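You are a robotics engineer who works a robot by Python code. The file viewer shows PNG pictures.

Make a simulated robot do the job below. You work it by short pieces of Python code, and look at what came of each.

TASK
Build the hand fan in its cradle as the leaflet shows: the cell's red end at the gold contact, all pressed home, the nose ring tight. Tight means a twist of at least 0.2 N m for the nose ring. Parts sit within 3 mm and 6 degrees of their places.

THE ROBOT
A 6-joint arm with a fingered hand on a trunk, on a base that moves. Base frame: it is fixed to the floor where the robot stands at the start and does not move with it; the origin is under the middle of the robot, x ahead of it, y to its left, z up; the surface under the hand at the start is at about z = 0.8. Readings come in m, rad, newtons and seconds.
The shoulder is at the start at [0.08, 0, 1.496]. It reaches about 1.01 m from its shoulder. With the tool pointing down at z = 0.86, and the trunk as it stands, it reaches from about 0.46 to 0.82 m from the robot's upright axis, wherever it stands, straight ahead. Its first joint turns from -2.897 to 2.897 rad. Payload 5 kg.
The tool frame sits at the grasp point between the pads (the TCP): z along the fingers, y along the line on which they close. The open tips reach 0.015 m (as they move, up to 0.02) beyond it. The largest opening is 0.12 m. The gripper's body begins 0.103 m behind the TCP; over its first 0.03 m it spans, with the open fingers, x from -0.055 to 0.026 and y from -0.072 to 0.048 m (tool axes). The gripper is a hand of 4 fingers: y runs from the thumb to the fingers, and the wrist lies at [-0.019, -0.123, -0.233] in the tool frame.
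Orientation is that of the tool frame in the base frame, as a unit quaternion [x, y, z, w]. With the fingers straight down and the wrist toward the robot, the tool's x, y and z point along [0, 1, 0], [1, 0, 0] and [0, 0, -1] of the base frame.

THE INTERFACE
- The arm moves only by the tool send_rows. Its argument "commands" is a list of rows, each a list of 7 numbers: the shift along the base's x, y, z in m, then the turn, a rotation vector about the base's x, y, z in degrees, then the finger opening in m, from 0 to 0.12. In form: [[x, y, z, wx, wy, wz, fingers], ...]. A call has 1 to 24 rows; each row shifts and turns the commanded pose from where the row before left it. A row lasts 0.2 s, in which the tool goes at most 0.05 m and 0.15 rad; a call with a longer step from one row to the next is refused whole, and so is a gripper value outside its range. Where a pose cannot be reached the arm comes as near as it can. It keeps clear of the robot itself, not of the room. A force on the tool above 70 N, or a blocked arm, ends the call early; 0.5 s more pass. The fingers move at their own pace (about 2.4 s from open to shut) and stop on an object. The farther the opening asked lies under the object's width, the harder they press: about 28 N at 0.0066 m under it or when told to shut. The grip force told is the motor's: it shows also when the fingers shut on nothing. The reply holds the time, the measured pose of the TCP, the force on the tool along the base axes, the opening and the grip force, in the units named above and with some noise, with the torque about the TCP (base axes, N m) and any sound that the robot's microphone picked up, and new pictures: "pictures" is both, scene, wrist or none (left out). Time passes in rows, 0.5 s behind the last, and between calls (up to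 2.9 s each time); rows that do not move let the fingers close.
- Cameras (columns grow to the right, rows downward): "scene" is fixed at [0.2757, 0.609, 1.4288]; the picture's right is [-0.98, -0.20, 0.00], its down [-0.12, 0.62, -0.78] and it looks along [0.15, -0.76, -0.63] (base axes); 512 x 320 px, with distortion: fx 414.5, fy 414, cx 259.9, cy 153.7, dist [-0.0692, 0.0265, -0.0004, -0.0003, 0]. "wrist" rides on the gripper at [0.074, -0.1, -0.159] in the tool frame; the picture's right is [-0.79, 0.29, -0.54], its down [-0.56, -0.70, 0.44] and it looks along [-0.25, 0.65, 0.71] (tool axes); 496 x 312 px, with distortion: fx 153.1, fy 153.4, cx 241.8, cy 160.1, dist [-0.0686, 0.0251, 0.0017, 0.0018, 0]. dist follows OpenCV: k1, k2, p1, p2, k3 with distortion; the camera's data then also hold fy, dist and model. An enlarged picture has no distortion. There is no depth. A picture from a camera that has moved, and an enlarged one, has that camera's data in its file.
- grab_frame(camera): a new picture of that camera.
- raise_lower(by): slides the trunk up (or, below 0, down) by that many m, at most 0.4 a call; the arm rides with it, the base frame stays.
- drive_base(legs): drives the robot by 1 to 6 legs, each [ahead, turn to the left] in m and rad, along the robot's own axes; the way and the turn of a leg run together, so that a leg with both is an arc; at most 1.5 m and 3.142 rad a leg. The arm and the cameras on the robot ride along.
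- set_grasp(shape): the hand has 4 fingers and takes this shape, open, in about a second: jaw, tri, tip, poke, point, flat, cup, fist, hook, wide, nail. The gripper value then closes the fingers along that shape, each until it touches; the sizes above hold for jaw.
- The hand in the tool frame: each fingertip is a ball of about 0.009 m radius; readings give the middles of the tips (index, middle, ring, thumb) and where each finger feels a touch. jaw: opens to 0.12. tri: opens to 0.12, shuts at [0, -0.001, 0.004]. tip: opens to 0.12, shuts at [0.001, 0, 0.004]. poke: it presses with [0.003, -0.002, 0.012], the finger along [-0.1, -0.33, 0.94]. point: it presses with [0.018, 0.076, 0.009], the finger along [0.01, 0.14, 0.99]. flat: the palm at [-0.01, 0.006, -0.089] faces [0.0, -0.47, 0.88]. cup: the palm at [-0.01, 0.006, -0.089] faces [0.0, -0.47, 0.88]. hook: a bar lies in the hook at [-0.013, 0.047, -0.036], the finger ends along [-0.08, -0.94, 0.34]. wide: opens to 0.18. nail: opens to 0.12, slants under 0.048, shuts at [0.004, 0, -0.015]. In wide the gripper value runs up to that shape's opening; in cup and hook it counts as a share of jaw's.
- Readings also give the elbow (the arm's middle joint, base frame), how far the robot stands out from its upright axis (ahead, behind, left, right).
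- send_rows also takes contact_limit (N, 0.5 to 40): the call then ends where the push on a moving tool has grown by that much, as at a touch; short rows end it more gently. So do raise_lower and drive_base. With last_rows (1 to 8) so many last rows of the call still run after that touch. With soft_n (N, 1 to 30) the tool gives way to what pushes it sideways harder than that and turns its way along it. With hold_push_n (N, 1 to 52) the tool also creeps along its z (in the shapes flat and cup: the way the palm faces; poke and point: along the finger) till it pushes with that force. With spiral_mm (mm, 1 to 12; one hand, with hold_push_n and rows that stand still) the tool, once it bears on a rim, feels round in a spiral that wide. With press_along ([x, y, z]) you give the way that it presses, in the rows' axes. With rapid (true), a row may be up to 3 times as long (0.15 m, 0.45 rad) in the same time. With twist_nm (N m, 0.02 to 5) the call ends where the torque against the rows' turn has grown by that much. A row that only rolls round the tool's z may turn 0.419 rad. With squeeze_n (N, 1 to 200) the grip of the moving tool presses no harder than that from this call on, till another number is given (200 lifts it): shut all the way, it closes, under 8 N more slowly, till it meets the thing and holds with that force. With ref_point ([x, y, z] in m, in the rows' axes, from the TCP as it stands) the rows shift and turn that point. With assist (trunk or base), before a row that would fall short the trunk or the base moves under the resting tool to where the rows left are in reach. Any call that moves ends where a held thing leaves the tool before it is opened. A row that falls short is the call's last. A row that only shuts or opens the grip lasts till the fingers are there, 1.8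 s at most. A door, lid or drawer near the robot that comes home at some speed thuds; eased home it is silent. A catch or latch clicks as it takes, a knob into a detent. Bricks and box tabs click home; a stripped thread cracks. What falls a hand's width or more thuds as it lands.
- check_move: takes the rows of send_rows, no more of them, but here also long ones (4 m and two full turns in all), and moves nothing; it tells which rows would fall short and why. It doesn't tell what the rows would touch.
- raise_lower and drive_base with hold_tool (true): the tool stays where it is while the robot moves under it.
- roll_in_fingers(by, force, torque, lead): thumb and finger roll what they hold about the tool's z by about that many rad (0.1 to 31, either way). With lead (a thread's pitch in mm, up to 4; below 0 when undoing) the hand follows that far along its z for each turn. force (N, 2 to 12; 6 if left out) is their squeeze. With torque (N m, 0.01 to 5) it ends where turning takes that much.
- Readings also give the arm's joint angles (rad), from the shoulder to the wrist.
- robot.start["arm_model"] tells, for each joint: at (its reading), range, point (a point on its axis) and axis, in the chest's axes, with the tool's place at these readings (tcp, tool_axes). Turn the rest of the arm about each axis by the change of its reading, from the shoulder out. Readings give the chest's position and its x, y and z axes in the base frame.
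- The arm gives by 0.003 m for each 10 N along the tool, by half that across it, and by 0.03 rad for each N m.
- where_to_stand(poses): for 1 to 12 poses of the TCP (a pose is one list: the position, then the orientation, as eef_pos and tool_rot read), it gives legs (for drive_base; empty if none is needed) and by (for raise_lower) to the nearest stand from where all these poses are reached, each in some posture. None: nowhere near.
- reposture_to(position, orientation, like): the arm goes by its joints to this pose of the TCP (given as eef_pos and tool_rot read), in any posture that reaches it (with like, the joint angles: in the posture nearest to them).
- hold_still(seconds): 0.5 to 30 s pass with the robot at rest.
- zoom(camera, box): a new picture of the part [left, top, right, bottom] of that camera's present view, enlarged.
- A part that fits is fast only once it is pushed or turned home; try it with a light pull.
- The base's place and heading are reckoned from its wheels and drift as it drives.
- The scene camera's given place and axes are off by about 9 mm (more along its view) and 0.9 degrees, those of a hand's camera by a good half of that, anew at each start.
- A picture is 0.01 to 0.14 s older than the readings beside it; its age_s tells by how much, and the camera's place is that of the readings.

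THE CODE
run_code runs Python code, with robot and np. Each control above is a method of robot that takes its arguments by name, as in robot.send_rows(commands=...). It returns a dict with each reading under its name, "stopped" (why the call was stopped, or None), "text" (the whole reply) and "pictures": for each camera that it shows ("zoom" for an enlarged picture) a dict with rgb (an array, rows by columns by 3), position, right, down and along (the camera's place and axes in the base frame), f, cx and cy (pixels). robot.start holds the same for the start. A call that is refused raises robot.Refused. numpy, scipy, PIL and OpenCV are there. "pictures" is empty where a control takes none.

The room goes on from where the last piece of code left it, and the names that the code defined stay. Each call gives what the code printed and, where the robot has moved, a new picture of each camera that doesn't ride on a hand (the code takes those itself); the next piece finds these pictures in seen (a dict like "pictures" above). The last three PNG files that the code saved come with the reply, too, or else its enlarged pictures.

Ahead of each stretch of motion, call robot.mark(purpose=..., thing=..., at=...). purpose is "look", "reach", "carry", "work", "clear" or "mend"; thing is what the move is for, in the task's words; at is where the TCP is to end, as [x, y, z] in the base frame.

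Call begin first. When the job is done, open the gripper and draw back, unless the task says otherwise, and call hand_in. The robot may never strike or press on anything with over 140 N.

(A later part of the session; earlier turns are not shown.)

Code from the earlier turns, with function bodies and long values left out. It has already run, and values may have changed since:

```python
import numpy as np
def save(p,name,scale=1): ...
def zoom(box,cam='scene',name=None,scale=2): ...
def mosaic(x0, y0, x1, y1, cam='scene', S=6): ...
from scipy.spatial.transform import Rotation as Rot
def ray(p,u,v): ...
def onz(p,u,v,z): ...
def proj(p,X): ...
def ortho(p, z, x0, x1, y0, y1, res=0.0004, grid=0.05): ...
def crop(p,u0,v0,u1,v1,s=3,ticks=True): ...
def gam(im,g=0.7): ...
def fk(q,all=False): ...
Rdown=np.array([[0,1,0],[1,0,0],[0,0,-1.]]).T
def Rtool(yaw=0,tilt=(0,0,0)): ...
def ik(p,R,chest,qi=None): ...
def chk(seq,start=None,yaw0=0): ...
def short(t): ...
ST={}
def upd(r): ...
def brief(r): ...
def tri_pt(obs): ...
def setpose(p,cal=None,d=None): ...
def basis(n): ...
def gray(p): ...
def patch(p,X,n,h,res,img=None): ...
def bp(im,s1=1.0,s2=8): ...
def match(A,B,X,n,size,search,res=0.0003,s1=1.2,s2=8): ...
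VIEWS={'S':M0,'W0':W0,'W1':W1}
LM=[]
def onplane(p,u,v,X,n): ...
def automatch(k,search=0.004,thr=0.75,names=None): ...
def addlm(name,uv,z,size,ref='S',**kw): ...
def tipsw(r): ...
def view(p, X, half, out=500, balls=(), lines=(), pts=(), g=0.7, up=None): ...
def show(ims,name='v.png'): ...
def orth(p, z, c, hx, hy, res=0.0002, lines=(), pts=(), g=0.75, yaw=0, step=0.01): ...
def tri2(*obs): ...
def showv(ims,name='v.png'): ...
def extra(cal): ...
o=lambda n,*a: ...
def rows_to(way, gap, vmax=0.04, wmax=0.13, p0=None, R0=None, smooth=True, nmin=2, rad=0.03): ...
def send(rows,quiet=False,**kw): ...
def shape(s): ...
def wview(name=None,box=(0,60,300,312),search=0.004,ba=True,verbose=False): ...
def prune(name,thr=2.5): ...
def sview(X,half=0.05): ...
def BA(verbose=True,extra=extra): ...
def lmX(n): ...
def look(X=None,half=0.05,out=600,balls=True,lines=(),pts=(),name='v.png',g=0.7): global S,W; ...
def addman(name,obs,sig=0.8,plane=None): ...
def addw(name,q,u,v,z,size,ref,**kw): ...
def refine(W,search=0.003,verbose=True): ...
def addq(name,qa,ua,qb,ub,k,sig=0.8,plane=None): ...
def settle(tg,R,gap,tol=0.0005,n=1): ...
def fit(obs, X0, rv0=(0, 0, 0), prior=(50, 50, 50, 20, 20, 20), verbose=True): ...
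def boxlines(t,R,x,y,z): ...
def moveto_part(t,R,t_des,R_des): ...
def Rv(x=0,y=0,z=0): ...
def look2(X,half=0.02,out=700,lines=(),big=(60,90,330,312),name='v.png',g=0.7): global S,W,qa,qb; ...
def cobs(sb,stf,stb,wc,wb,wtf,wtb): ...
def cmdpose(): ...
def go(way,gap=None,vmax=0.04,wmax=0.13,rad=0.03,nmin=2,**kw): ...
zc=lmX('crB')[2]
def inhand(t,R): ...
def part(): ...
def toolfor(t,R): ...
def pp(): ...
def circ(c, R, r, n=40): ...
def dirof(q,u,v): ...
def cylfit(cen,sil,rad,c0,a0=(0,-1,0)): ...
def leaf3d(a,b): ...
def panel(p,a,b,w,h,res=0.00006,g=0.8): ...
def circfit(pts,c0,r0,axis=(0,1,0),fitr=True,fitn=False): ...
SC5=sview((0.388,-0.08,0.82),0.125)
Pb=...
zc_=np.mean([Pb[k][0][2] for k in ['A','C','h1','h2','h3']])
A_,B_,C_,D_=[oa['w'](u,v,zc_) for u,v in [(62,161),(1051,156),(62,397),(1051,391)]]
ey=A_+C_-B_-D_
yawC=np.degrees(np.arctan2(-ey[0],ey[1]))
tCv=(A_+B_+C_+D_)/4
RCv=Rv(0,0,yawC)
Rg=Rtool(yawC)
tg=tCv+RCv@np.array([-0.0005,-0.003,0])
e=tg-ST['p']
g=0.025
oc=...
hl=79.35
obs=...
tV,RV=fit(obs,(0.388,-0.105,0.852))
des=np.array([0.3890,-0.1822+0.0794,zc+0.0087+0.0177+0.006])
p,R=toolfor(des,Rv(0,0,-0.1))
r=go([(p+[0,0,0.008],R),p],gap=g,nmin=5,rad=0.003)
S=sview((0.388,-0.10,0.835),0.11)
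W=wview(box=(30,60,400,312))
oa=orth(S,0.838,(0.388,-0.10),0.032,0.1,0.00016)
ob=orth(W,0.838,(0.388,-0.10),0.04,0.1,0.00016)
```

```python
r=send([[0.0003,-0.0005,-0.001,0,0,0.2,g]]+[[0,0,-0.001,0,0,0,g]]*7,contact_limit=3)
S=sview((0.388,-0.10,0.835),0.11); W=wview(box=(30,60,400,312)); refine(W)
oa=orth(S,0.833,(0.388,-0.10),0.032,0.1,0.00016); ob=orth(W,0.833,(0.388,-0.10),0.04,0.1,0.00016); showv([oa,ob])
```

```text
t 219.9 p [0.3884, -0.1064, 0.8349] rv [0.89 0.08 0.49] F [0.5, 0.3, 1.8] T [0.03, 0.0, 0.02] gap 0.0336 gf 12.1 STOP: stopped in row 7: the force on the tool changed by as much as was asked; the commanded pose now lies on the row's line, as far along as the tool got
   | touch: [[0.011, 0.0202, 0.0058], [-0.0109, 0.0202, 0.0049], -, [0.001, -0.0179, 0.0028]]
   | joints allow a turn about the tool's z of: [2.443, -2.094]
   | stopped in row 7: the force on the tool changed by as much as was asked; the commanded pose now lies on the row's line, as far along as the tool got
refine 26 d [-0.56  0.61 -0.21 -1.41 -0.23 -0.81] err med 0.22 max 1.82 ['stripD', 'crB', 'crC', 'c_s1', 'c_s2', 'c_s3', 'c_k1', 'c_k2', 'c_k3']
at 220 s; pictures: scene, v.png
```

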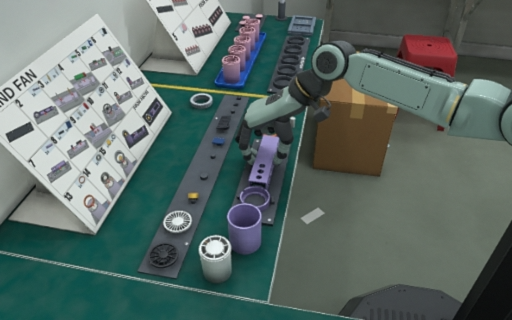

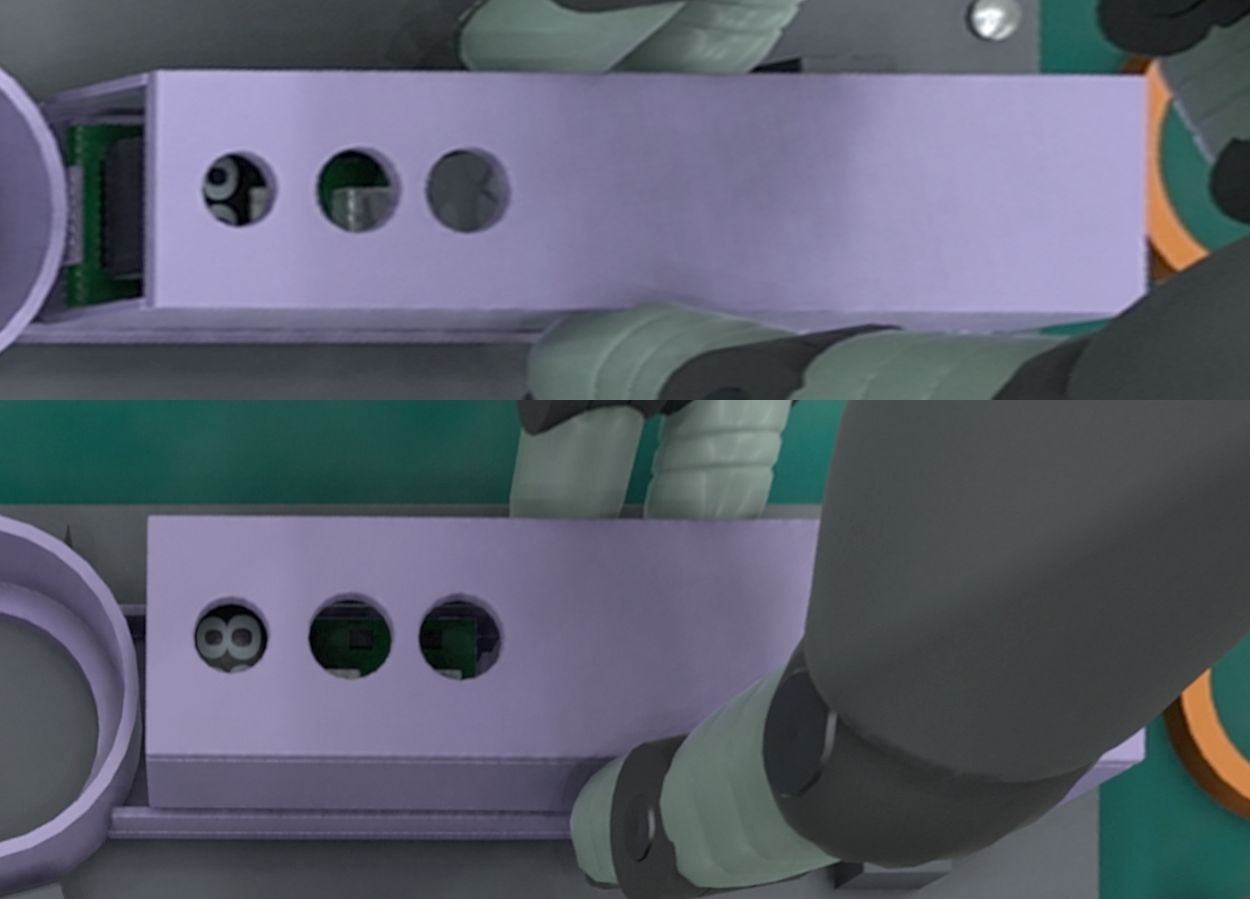

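```python
import inspect
print(ST['p'],ST['gap'])
robot.mark(purpose='work',thing='cover',at=[0.3884,-0.1064,0.8329])
g=0.025
r=send([[0,0,0,0,0,0,g]]*9,hold_push_n=15,squeeze_n=22)
print(r['text'])
```

```text
[ 0.3884 -0.1064  0.8349] 0.025
t 221.8 p [0.3874, -0.1059, 0.8323] rv [ 0.81 -0.49  0.49] F [-2.7, 0.8, 15.2] T [0.05, -0.06, 0.0] gap 0.0343 gf 21.8 STOP: None
   | mean force: [-2.47, 1.05, 12.2]
   | touch: [[0.0108, 0.0205, 0.004], [-0.0123, 0.0193, 0.0044], -, [0.0002, -0.018, 0.0033]]
   | joints allow a turn about the tool's z of: [2.443, -2.269]
   | heard: snap
time_s: 221.8
eef_pos: [0.3874, -0.1059, 0.8323]
tool_rot: [0.704, 0.71, 0.008, -0.002]
force: [-2.7, 0.8, 15.2]
mean force: [-2.47, 1.05, 12.2]
ft_torque: [0.05, -0.06, 0.0]
finger_gap: 0.0343
grasp_force: 21.8
shape: tri
fingertips: [[0.0106, 0.0258, 0.0043], [-0.0115, 0.0258, 0.0044], [-0.0326, -0.006, -0.0776], [-0.0006, -0.0254, 0.0031]]
touch: [[0.0108, 0.0205, 0.004], [-0.0123, 0.0193, 0.0044], -, [0.0002, -0.018, 0.0033]]
joint angles: [0.431, -0.162, 0.0, 1.777, 0.316, -1.037, -0.515]
elbow: [-0.0474, 0.0099, 1.0894]
joints allow a turn about the tool's z of: [2.443, -2.269]
trunk travel left (down, up): [-0.775, 0.065]
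robot x, y, heading: [-0.1, -0.0028, 0.002]
stands out: [0.56, 0.296, 0.338, 0.338]
chest position: [-0.103, 0.0008, 1.4966]
chest axes: [[1.0, 0.0022, 0.0014], [-0.0022, 1.0, -0.0004], [-0.0014, 0.0004, 1.0]]
heard: snap
at 222 s; pictures: scene
```

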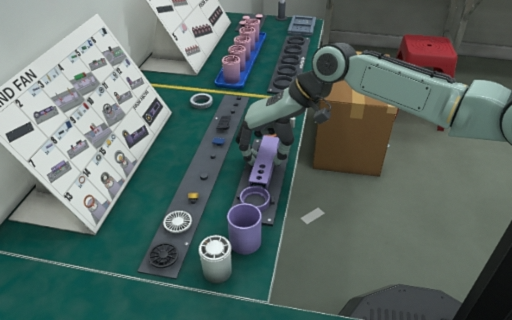

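```python
print(ST['p'],ST['r']['eef_pos'])
look2(np.array([0.3888,-0.06,0.825]),half=0.06)
```

```text
[ 0.3874 -0.1059  0.8323] [0.3874, -0.1059, 0.8323]
refine 16 d [ 0.66  0.44 -0.25  0.24  2.49  0.37] err med 0.42 max 2.11 ['stripD', 'crB', 'crC', 'mat7', 'mat20', 'c_s1', 'c_s2', 'c_s3', 'c_k1', 'c_k2', 'c_k3']
at 222 s; pictures: v.png
```

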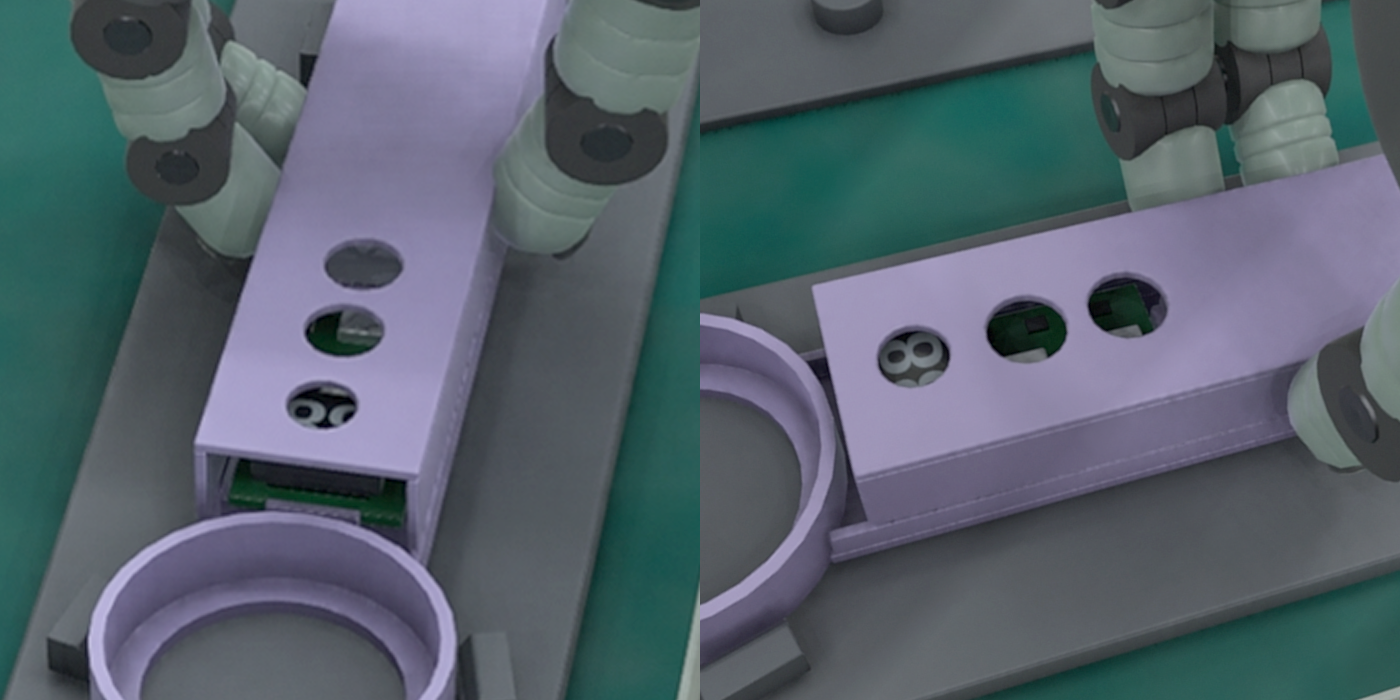

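```python
robot.mark(purpose='work',thing='cover',at=[0.3874,-0.1059,0.836])
r=send([[0.0004,0,0.0025,0,0,0,g]]*3+[[0,0,0,0,0,0,g]]*2)
look2(np.array([0.3888,-0.06,0.825]),half=0.06)
```

```text
t 222.9 p [0.3884, -0.1053, 0.8321] rv [ 0.89 -0.08  0.49] F [-1.3, 1.2, 1.5] T [0.02, 0.01, 0.01] gap 0.0333 gf 21.9 STOP: None
   | mean force: [-2.39, 0.62, 1.7]
   | touch: [[0.0099, 0.0193, 0.0051], [-0.0122, 0.0194, 0.0042], -, [0.0004, -0.0181, 0.0022]]
   | joints allow a turn about the tool's z of: [2.443, -2.094]
refine 14 d [-0.17 -0.21  1.19 -0.75  2.4  -0.23] err med 0.32 max 1.30 ['stripD', 'crB', 'crC', 'c_s1', 'c_s2', 'c_s3', 'c_k1', 'c_k2', 'c_k3']
at 223 s; pictures: scene, v.png
```

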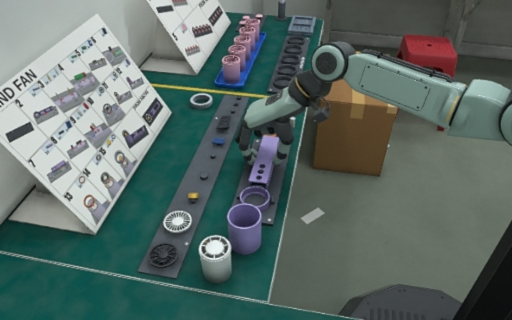

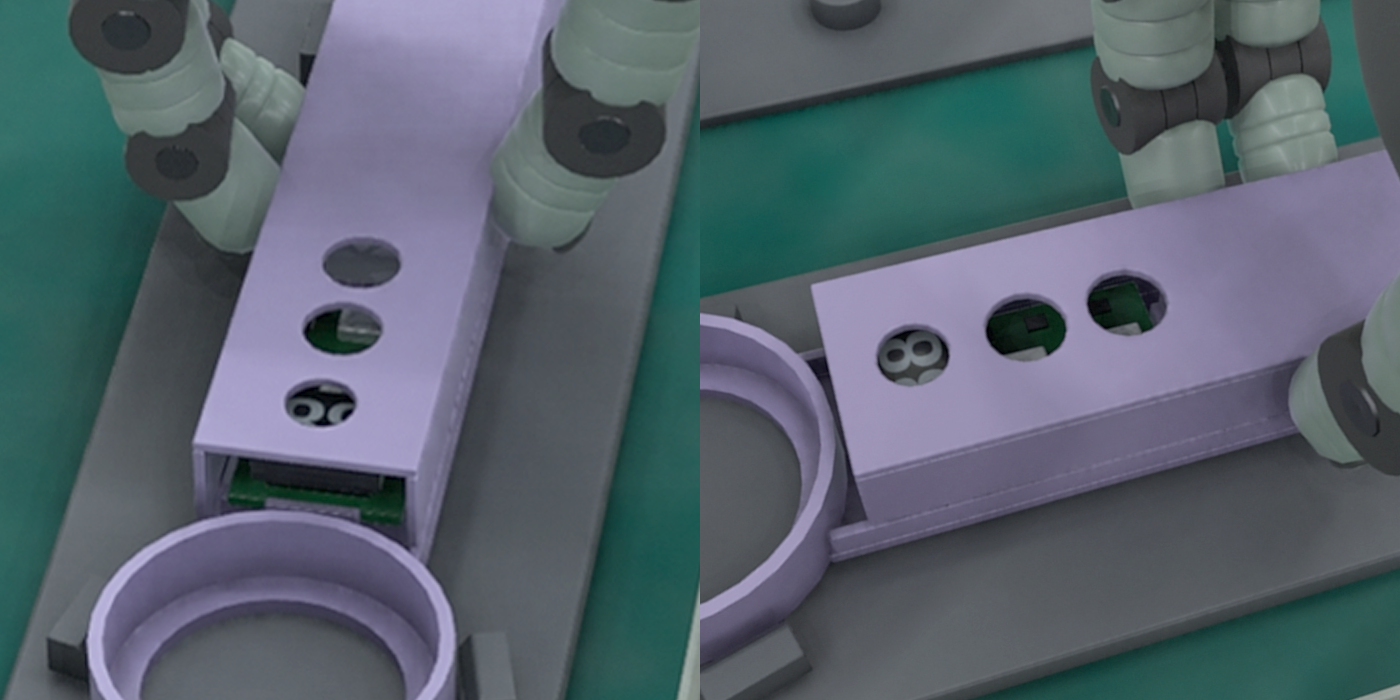

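```python
r=send([[0,0,0.0015,0,0,0,g]]*2+[[0,0,0,0,0,0,g]]*2)
look2(np.array([0.3888,-0.06,0.825]),half=0.06)
```

```text
t 223.8 p [0.3895, -0.1057, 0.8356] rv [0.89 0.24 0.49] F [-2.0, 1.0, -1.9] T [-0.01, 0.06, 0.0] gap 0.033 gf 21.9 STOP: None
   | mean force: [-2.29, 0.04, -1.33]
   | touch: [[0.0109, 0.0202, 0.0047], [-0.0121, 0.0198, 0.0039], -, [-0.0002, -0.0182, 0.0036]]
   | joints allow a turn about the tool's z of: [2.443, -2.094]
refine 17 d [-1.01  0.53 -0.51 -0.32 -0.58 -0.76] err med 0.41 max 2.15 ['stripD', 'crB', 'crC', 'mat7', 'mat19', 'mat20', 'c_s1', 'c_s2', 'c_s3', 'c_k1', 'c_k2', 'c_k3']
at 224 s; pictures: scene, v.png
```

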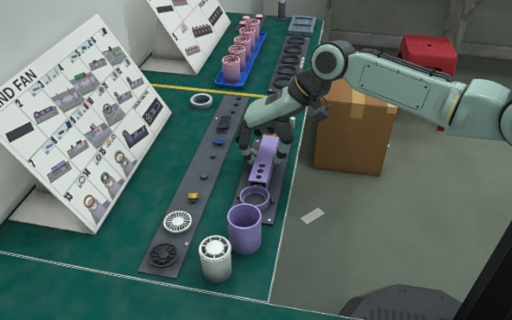

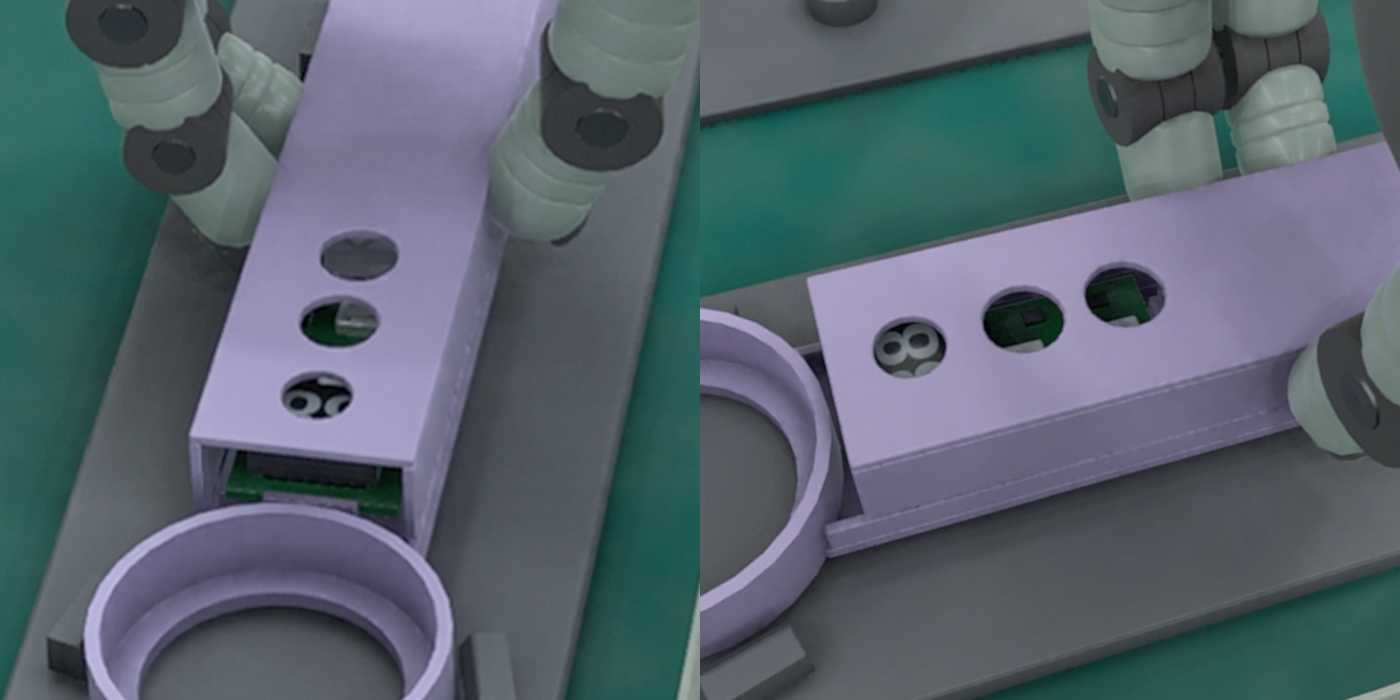

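```python
r=send([[-0.0005,0,-0.002,0,0,0,g]]*3,contact_limit=4)
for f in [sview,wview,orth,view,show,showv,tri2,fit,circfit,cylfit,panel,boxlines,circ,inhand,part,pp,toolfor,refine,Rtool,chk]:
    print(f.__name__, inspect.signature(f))
S=sview(np.array([0.52,-0.205,0.81]),0.09)
q=view(S,np.array([0.52,-0.21,0.81]),0.075,900)
showv([q]) if False else None
print(type(q), q.keys() if isinstance(q,dict) else None)
```

```text
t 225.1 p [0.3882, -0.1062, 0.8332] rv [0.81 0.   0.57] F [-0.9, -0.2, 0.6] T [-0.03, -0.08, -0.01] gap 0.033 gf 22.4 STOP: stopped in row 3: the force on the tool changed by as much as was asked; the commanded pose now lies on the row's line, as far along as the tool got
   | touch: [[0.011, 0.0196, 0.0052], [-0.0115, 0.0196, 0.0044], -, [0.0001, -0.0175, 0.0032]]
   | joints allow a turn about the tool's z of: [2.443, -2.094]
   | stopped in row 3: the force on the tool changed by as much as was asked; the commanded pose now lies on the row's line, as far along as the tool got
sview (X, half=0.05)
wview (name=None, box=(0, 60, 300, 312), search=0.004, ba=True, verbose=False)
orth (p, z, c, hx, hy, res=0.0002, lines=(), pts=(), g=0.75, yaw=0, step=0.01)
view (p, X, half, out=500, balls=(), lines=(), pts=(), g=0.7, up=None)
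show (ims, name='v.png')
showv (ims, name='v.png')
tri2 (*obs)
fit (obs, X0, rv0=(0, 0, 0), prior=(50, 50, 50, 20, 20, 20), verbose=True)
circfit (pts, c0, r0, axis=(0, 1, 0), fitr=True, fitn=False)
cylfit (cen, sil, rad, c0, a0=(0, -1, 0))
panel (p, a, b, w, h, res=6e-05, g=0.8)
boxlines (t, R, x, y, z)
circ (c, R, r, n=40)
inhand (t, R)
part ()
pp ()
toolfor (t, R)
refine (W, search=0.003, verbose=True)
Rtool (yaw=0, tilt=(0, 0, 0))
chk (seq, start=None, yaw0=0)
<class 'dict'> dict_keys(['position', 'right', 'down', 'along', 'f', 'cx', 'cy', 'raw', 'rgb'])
at 225 s; pictures: scene, 1916_zoom.png, 1917_zoom.png
```

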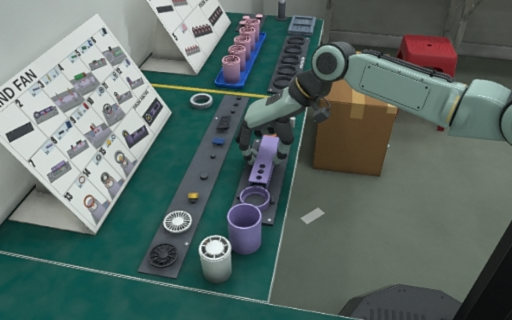

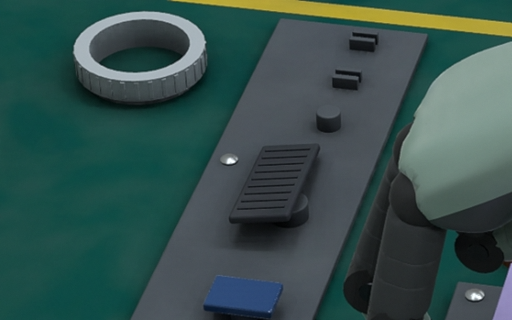

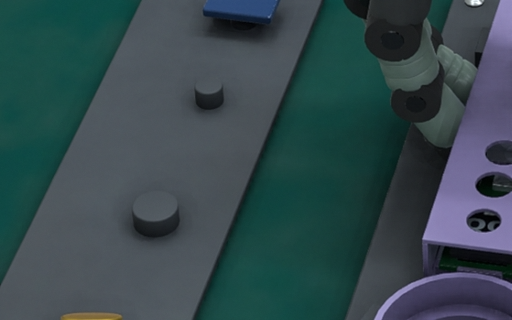

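```python
S=sview(np.array([0.52,-0.215,0.81]),0.07)
W=wview(None,box=(60,30,400,312))
refine(W)
Xp=np.array([0.523,-0.245,0.811]);Xw=np.array([0.515,-0.168,0.811])
qa=view(S,Xp,0.045,700,g=0.55);qb=view(W,Xp,0.045,700,g=0.55)
qc=view(S,Xw,0.022,700);qd=view(W,Xw,0.022,700)
showv([qa,qb],'a.png');showv([qc,qd],'b.png')
```

```text
refine 47 d [-0.18  0.67  0.19  0.45 -0.7  -2.04] err med 0.21 max 1.87 ['stripD', 'crB', 'crC', 'mat7', 'mat20', 'c_s1', 'c_s2', 'c_s3', 'c_k1', 'c_k2', 'c_k3']
at 225 s; pictures: a.png, b.png
```

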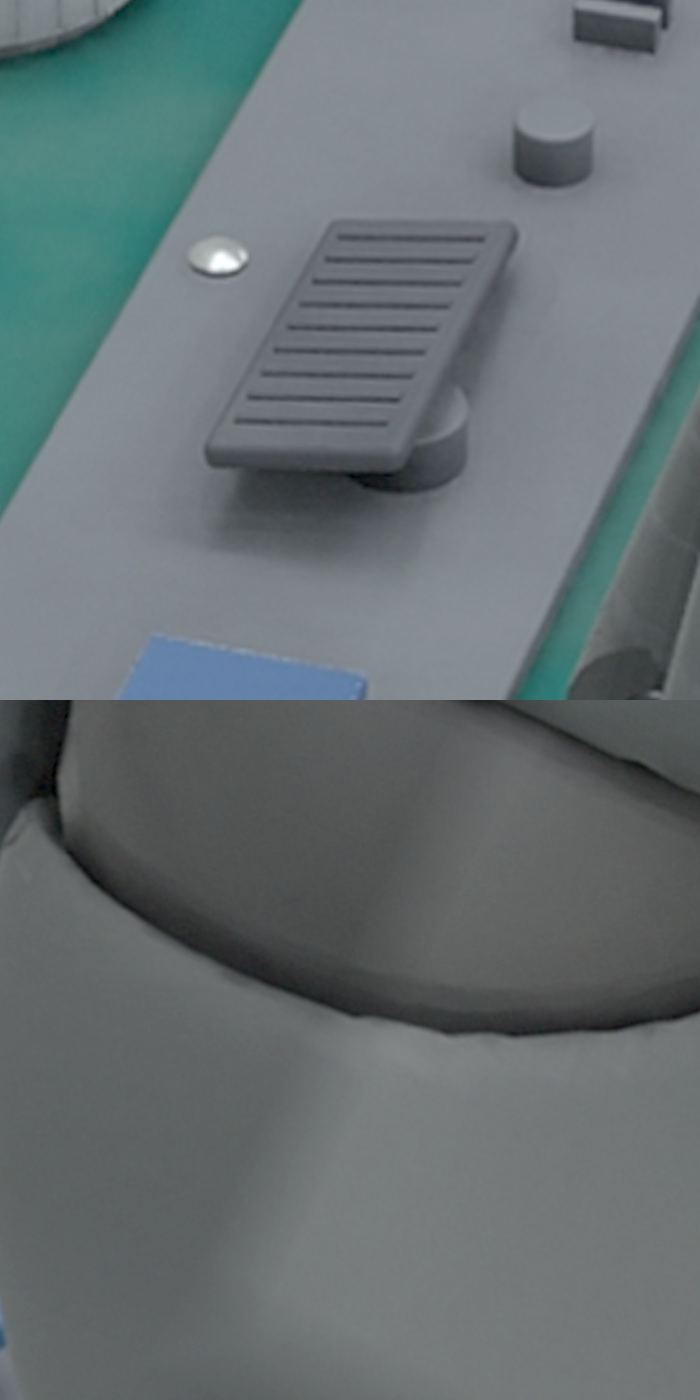

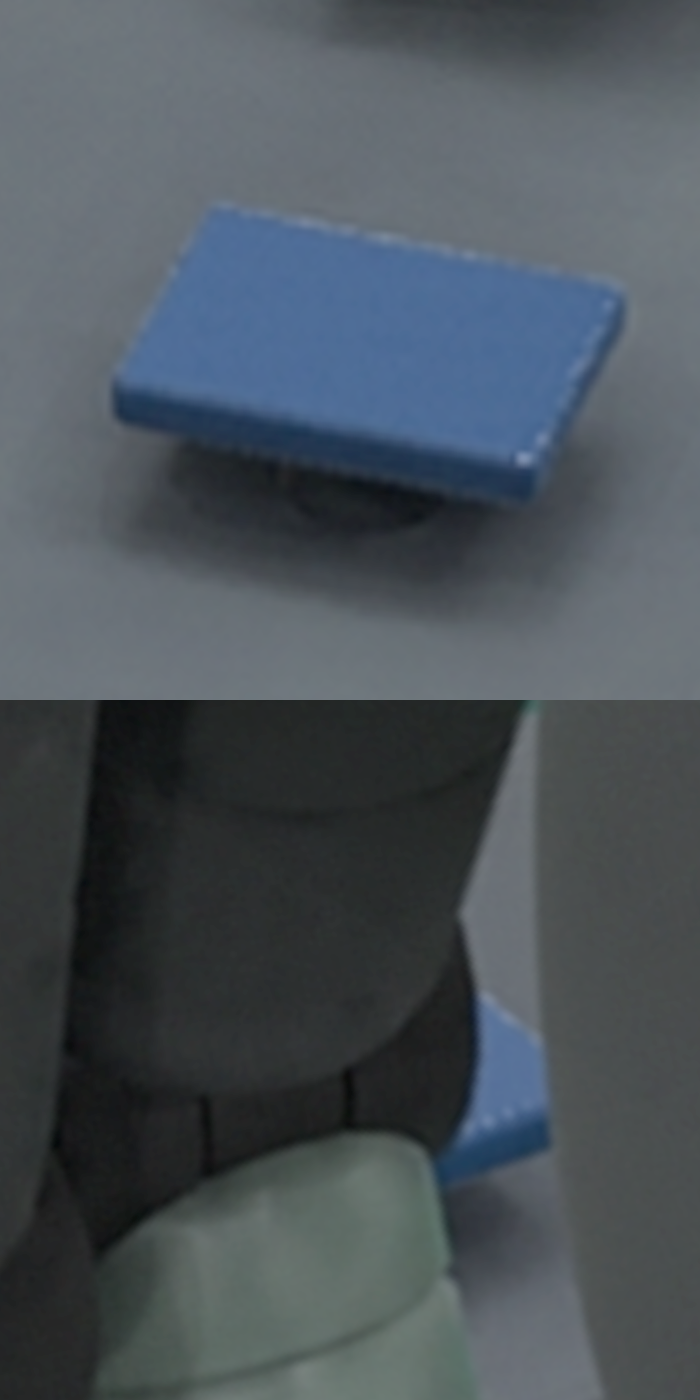

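```python
print(type(VIEWS), list(VIEWS.keys()) if isinstance(VIEWS,dict) else len(VIEWS))
ims=[]
for k,v in VIEWS.items():
    p=v if 'position' in v else None
    if p is None:
        print(k, v.keys()); continue
    d=Xp-np.array(p['position']);
    print(k,np.round(p['position'],3),round(float(np.linalg.norm(d)),3),round(float(d@np.array(p['along'])/np.linalg.norm(d)),2))
```

```text
<class 'dict'> ['S', 'W0', 'W1', 'W2', 'W3', 'W4', 'W5', 'W6', 'W7', 'W8', 'W9', 'W10', 'W11', 'W12', 'W13', 'W14', 'W15', 'W16', 'W17']
S [0.266 0.582 1.416] 1.057 0.99
W0 [0.611 0.019 1.18 ] 0.463 0.59
W1 [0.511 0.02  1.18 ] 0.455 0.74
W2 [0.507 0.188 1.019] 0.481 0.52
W3 [0.5   0.128 0.967] 0.405 0.49
W4 [0.287 0.002 0.97 ] 0.377 0.87
W5 [ 0.415 -0.306  1.017] 0.241 0.85
W6 [ 0.287 -0.079  1.003] 0.346 0.96
W7 [ 0.293 -0.005  0.999] 0.382 0.91
W8 [ 0.335 -0.245  1.015] 0.278 0.97
W9 [ 0.284 -0.045  1.002] 0.365 0.94
W10 [0.42  0.025 1.013] 0.353 0.83
W11 [0.286 0.04  0.994] 0.413 0.86
W12 [ 0.412 -0.229  1.013] 0.231 0.96
W13 [ 0.288 -0.09   1.001] 0.34 0.96
W14 [ 0.426 -0.041  0.995] 0.291 0.89
W15 [0.29  0.039 0.981] 0.404 0.85
W16 [ 0.493 -0.15   1.018] 0.23 0.8
W17 [ 0.287 -0.026  1.007] 0.376 0.93
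at 225 s; pictures: none, as the robot has not moved
```

```python
qs={}
for k in ['W1','W5','W8','W12','W14','W16']:
    try:
        qs[k]=view(VIEWS[k],Xp,0.045,500,g=0.55)
    except Exception as e: print(k,e)
L=list(qs.values())
im=np.vstack([np.hstack([q['rgb'] for q in L[:3]]),np.hstack([q['rgb'] for q in L[3:6]])])
from PIL import Image
Image.fromarray(im.astype(np.uint8)).save('a.png')
```

```text
at 225 s; pictures: a.png
```

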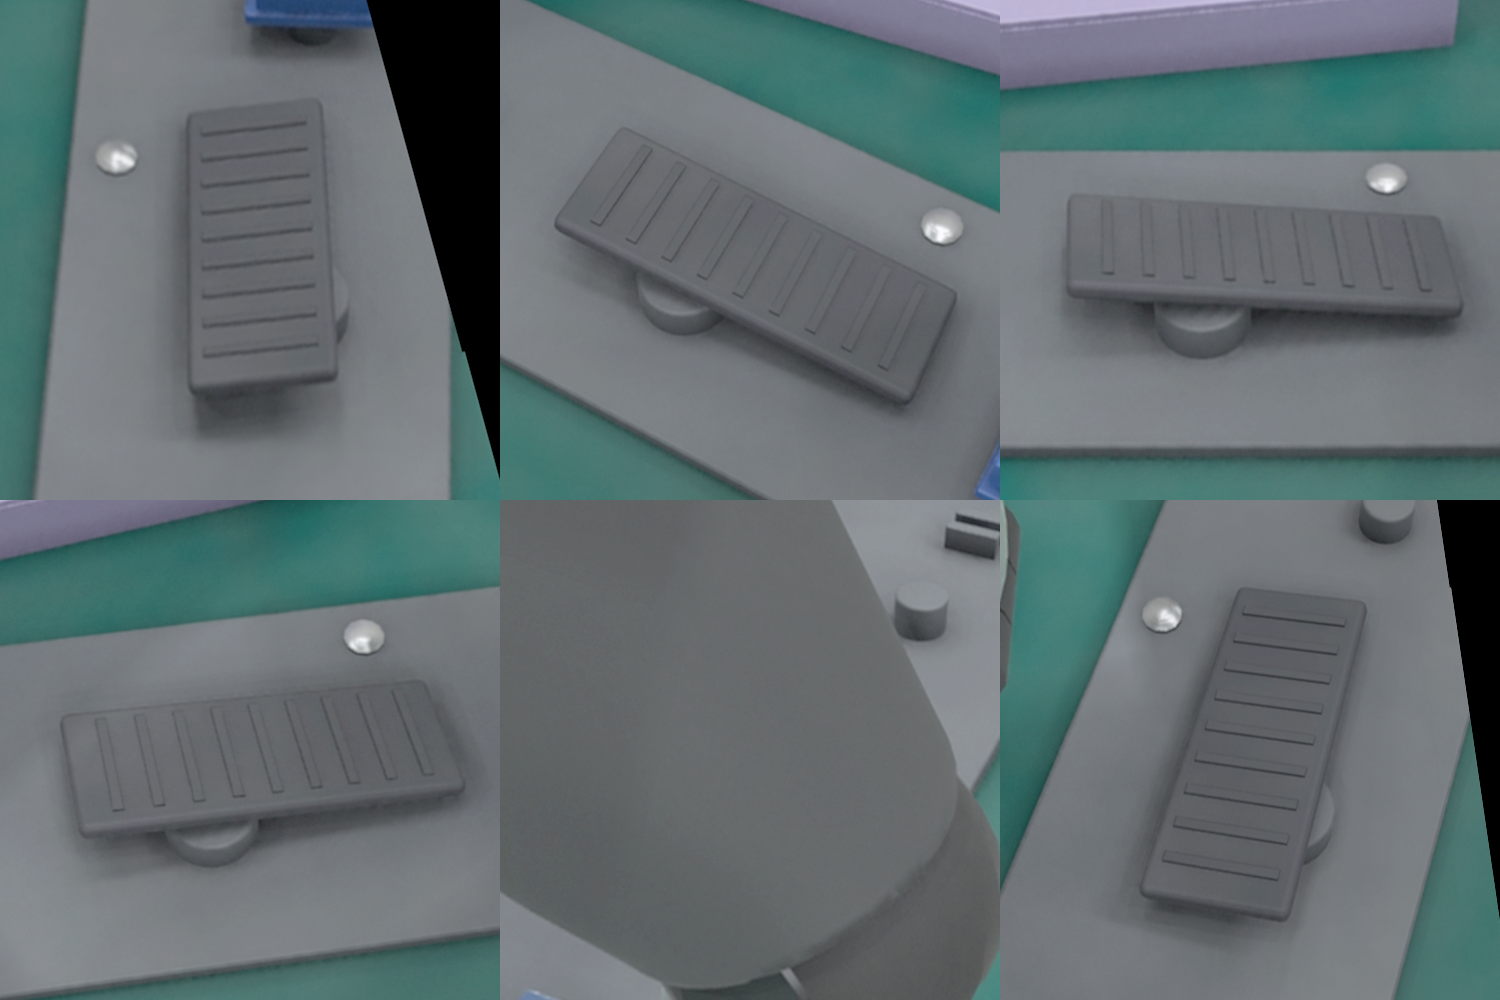

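```python
qs={k:view(VIEWS[k],Xp,0.04,800,g=0.5) for k in ['W5','W8','W12','W16']}
def enh(a,lo=60,hi=170):
    return np.clip((a.astype(float)-lo)/(hi-lo)*255,0,255).astype(np.uint8)
L=list(qs.values())
Image.fromarray(np.hstack([enh(q['rgb']) for q in L[:2]])).save('a.png')
Image.fromarray(np.hstack([enh(q['rgb']) for q in L[2:]])).save('b.png')
```

```text
at 225 s; pictures: a.png, b.png
```

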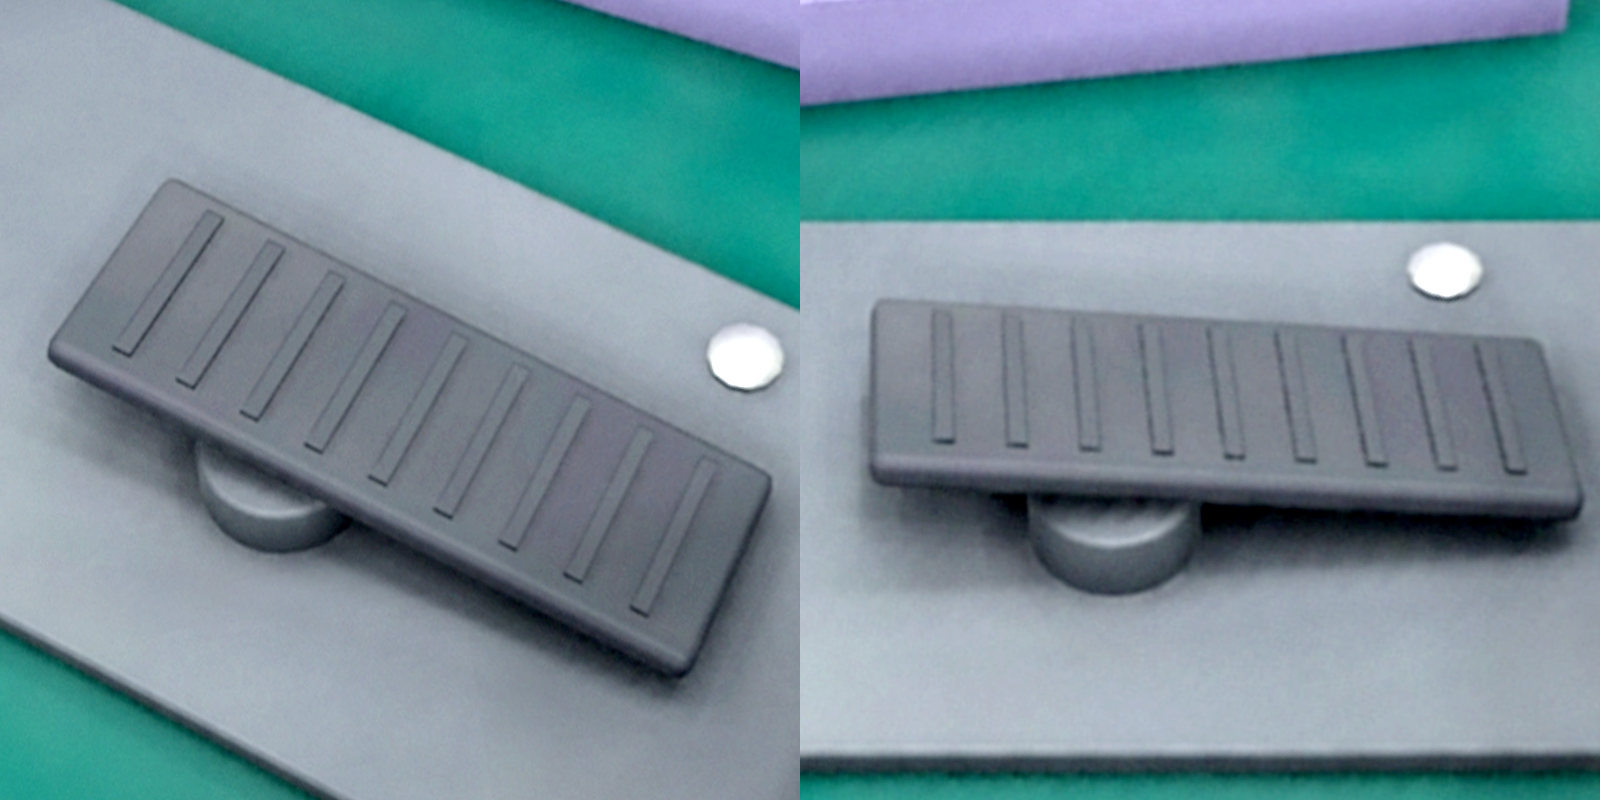

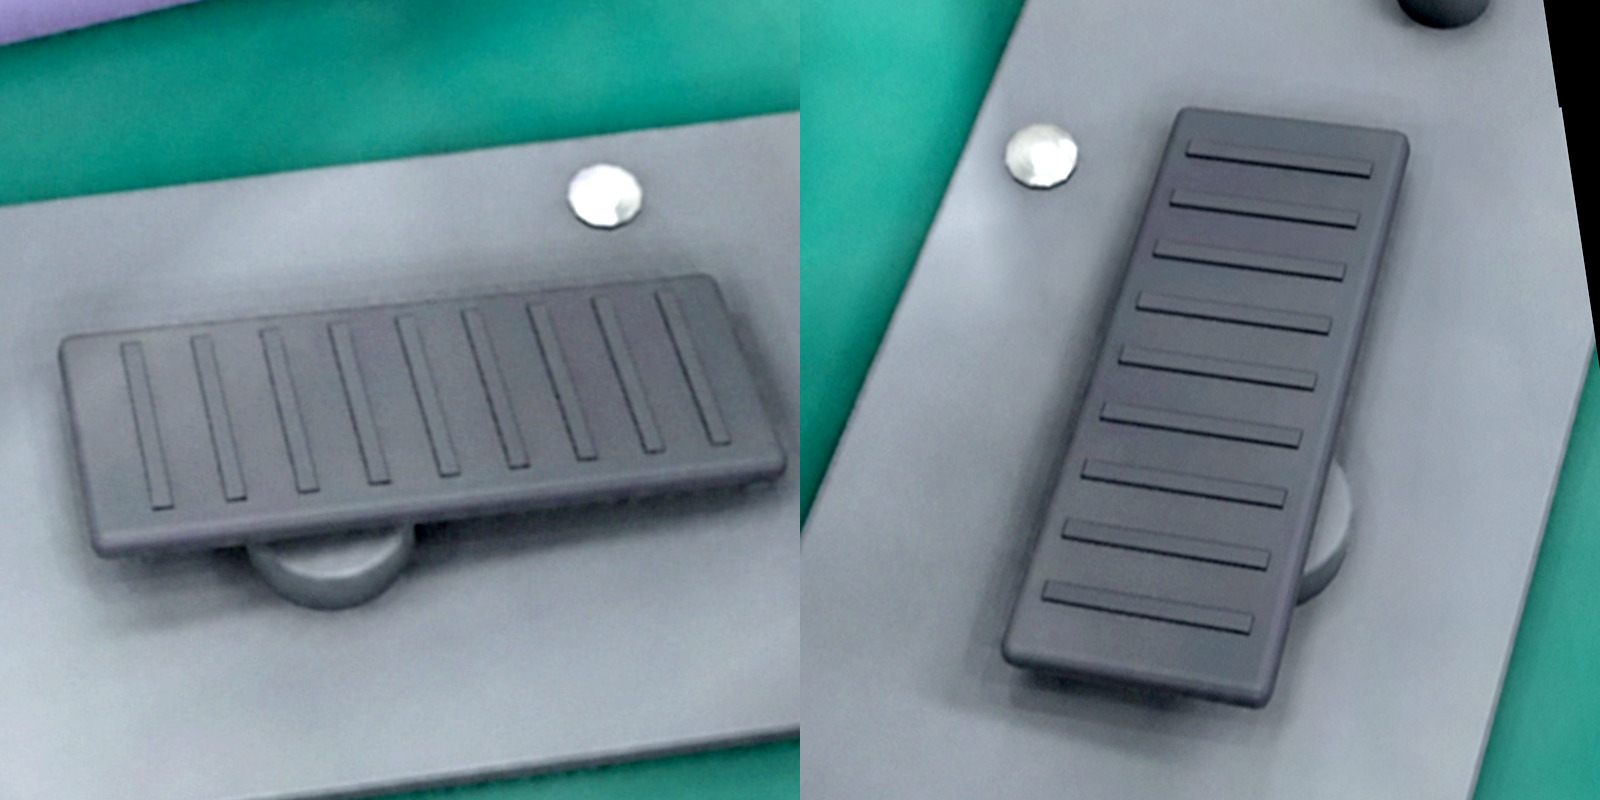

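```python
k4=['W5','W8','W12','W16']
obs={'r1n':[(123,348),(143,438),(162,506),(451,622)],'r1f':[(214,213),(141,311),(131,343),(246,588)],
     'r9n':[(640,608),(716,469),(720,441),(571,168)],'r9f':[(709,460),(687,342),(666,293),(388,146)]}
P={}
for n,o in obs.items():
    P[n]=tri2(*[(qs[k],u,v) for k,(u,v) in zip(k4,o)]); print(n,P[n])
```

```text
r1n (array([ 0.5105, -0.2209,  0.8193]), np.float64(0.22))
r1f (array([ 0.53  , -0.2192,  0.8168]), np.float64(0.23))
r9n (array([ 0.5141, -0.276 ,  0.8109]), np.float64(0.27))
r9f (array([ 0.5336, -0.2745,  0.8082]), np.float64(0.3))
at 225 s; pictures: none, as the robot has not moved
```

```python
Pp={k:v[0] for k,v in P.items()}
ey=(Pp['r1n']+Pp['r1f']-Pp['r9n']-Pp['r9f'])/2; ex=(Pp['r1f']+Pp['r9f']-Pp['r1n']-Pp['r9n'])/2
print(np.linalg.norm(ey),np.linalg.norm(ex))
ey/=np.linalg.norm(ey); ex-=ey*(ex@ey); ex/=np.linalg.norm(ex); ez=np.cross(ex,ey)
Rpad=np.c_[ex,ey,ez]; tpad=np.mean(list(Pp.values()),axis=0)
from scipy.spatial.transform import Rotation as Rot
print(tpad,Rot.from_matrix(Rpad).as_rotvec(degrees=True))
ls=boxlines(tpad,Rpad,(-0.013,0.013),(-0.035,0.035),(-0.0045,-0.0005))
L=[view(VIEWS[k],Xp,0.04,800,g=0.5,lines=ls) for k in ['W8','W16']]
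Image.fromarray(np.hstack([enh(q['rgb']) for q in L])).save('a.png')
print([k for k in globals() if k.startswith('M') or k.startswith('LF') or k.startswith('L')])
```

```text
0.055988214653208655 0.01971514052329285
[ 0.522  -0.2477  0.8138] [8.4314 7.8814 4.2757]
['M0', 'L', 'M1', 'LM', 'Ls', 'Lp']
at 225 s; pictures: a.png
```

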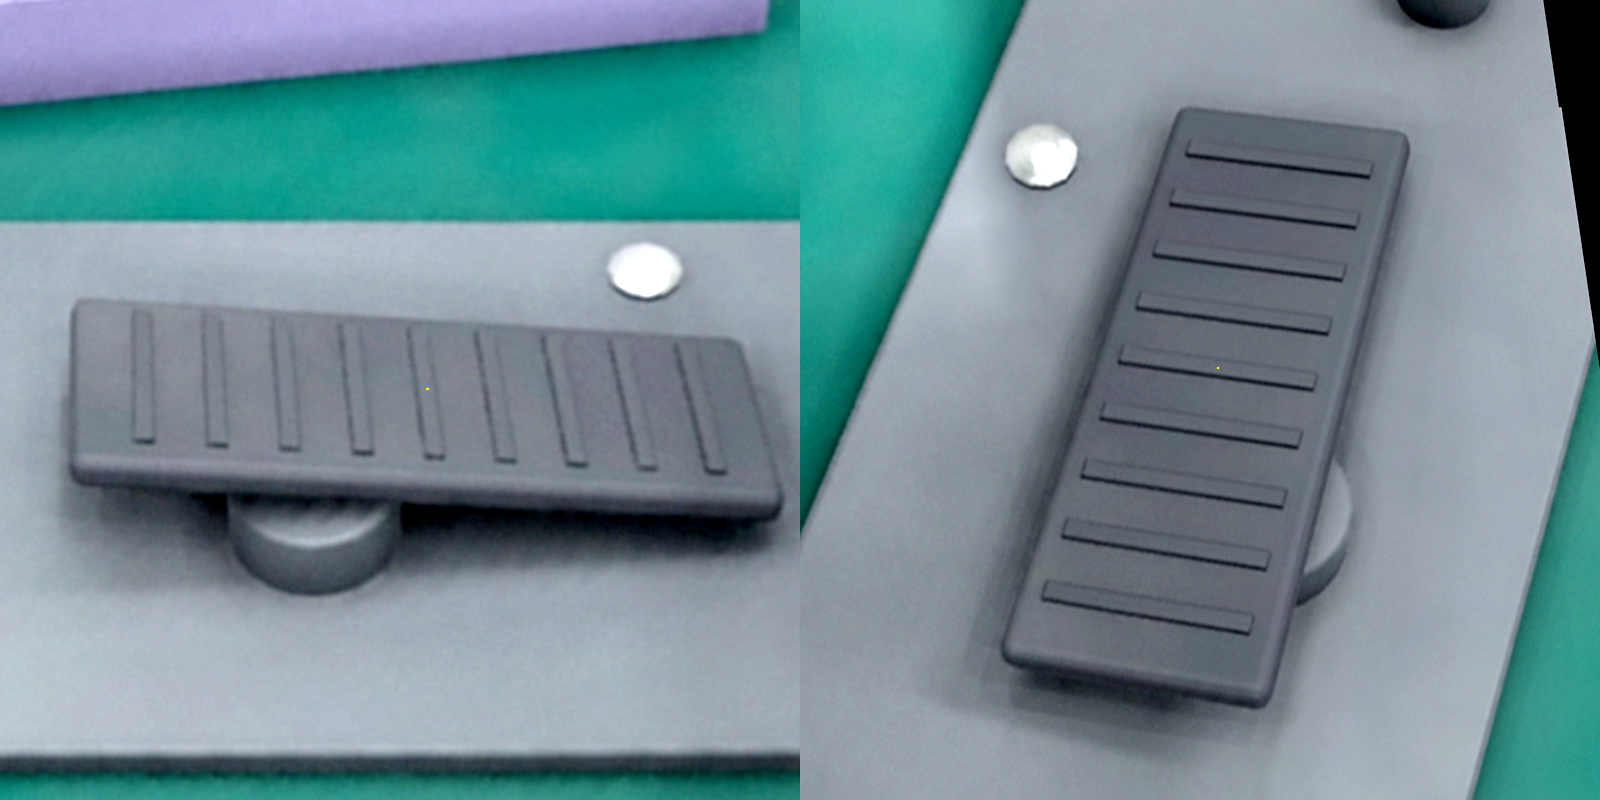

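```python
ls=boxlines(tpad,Rpad,(-13,13),(-35,35),(-3.8,-0.6))
L=[view(VIEWS[k],Xp,0.045,800,g=0.5,lines=ls) for k in ['W8','W16','W5']]+[view(S,Xp,0.045,800,g=0.5,lines=ls)]
Image.fromarray(np.hstack([enh(q['rgb']) for q in L[:2]])).save('a.png')
Image.fromarray(np.hstack([enh(q['rgb']) for q in L[2:]])).save('b.png')
```

```text
at 225 s; pictures: a.png, b.png
```

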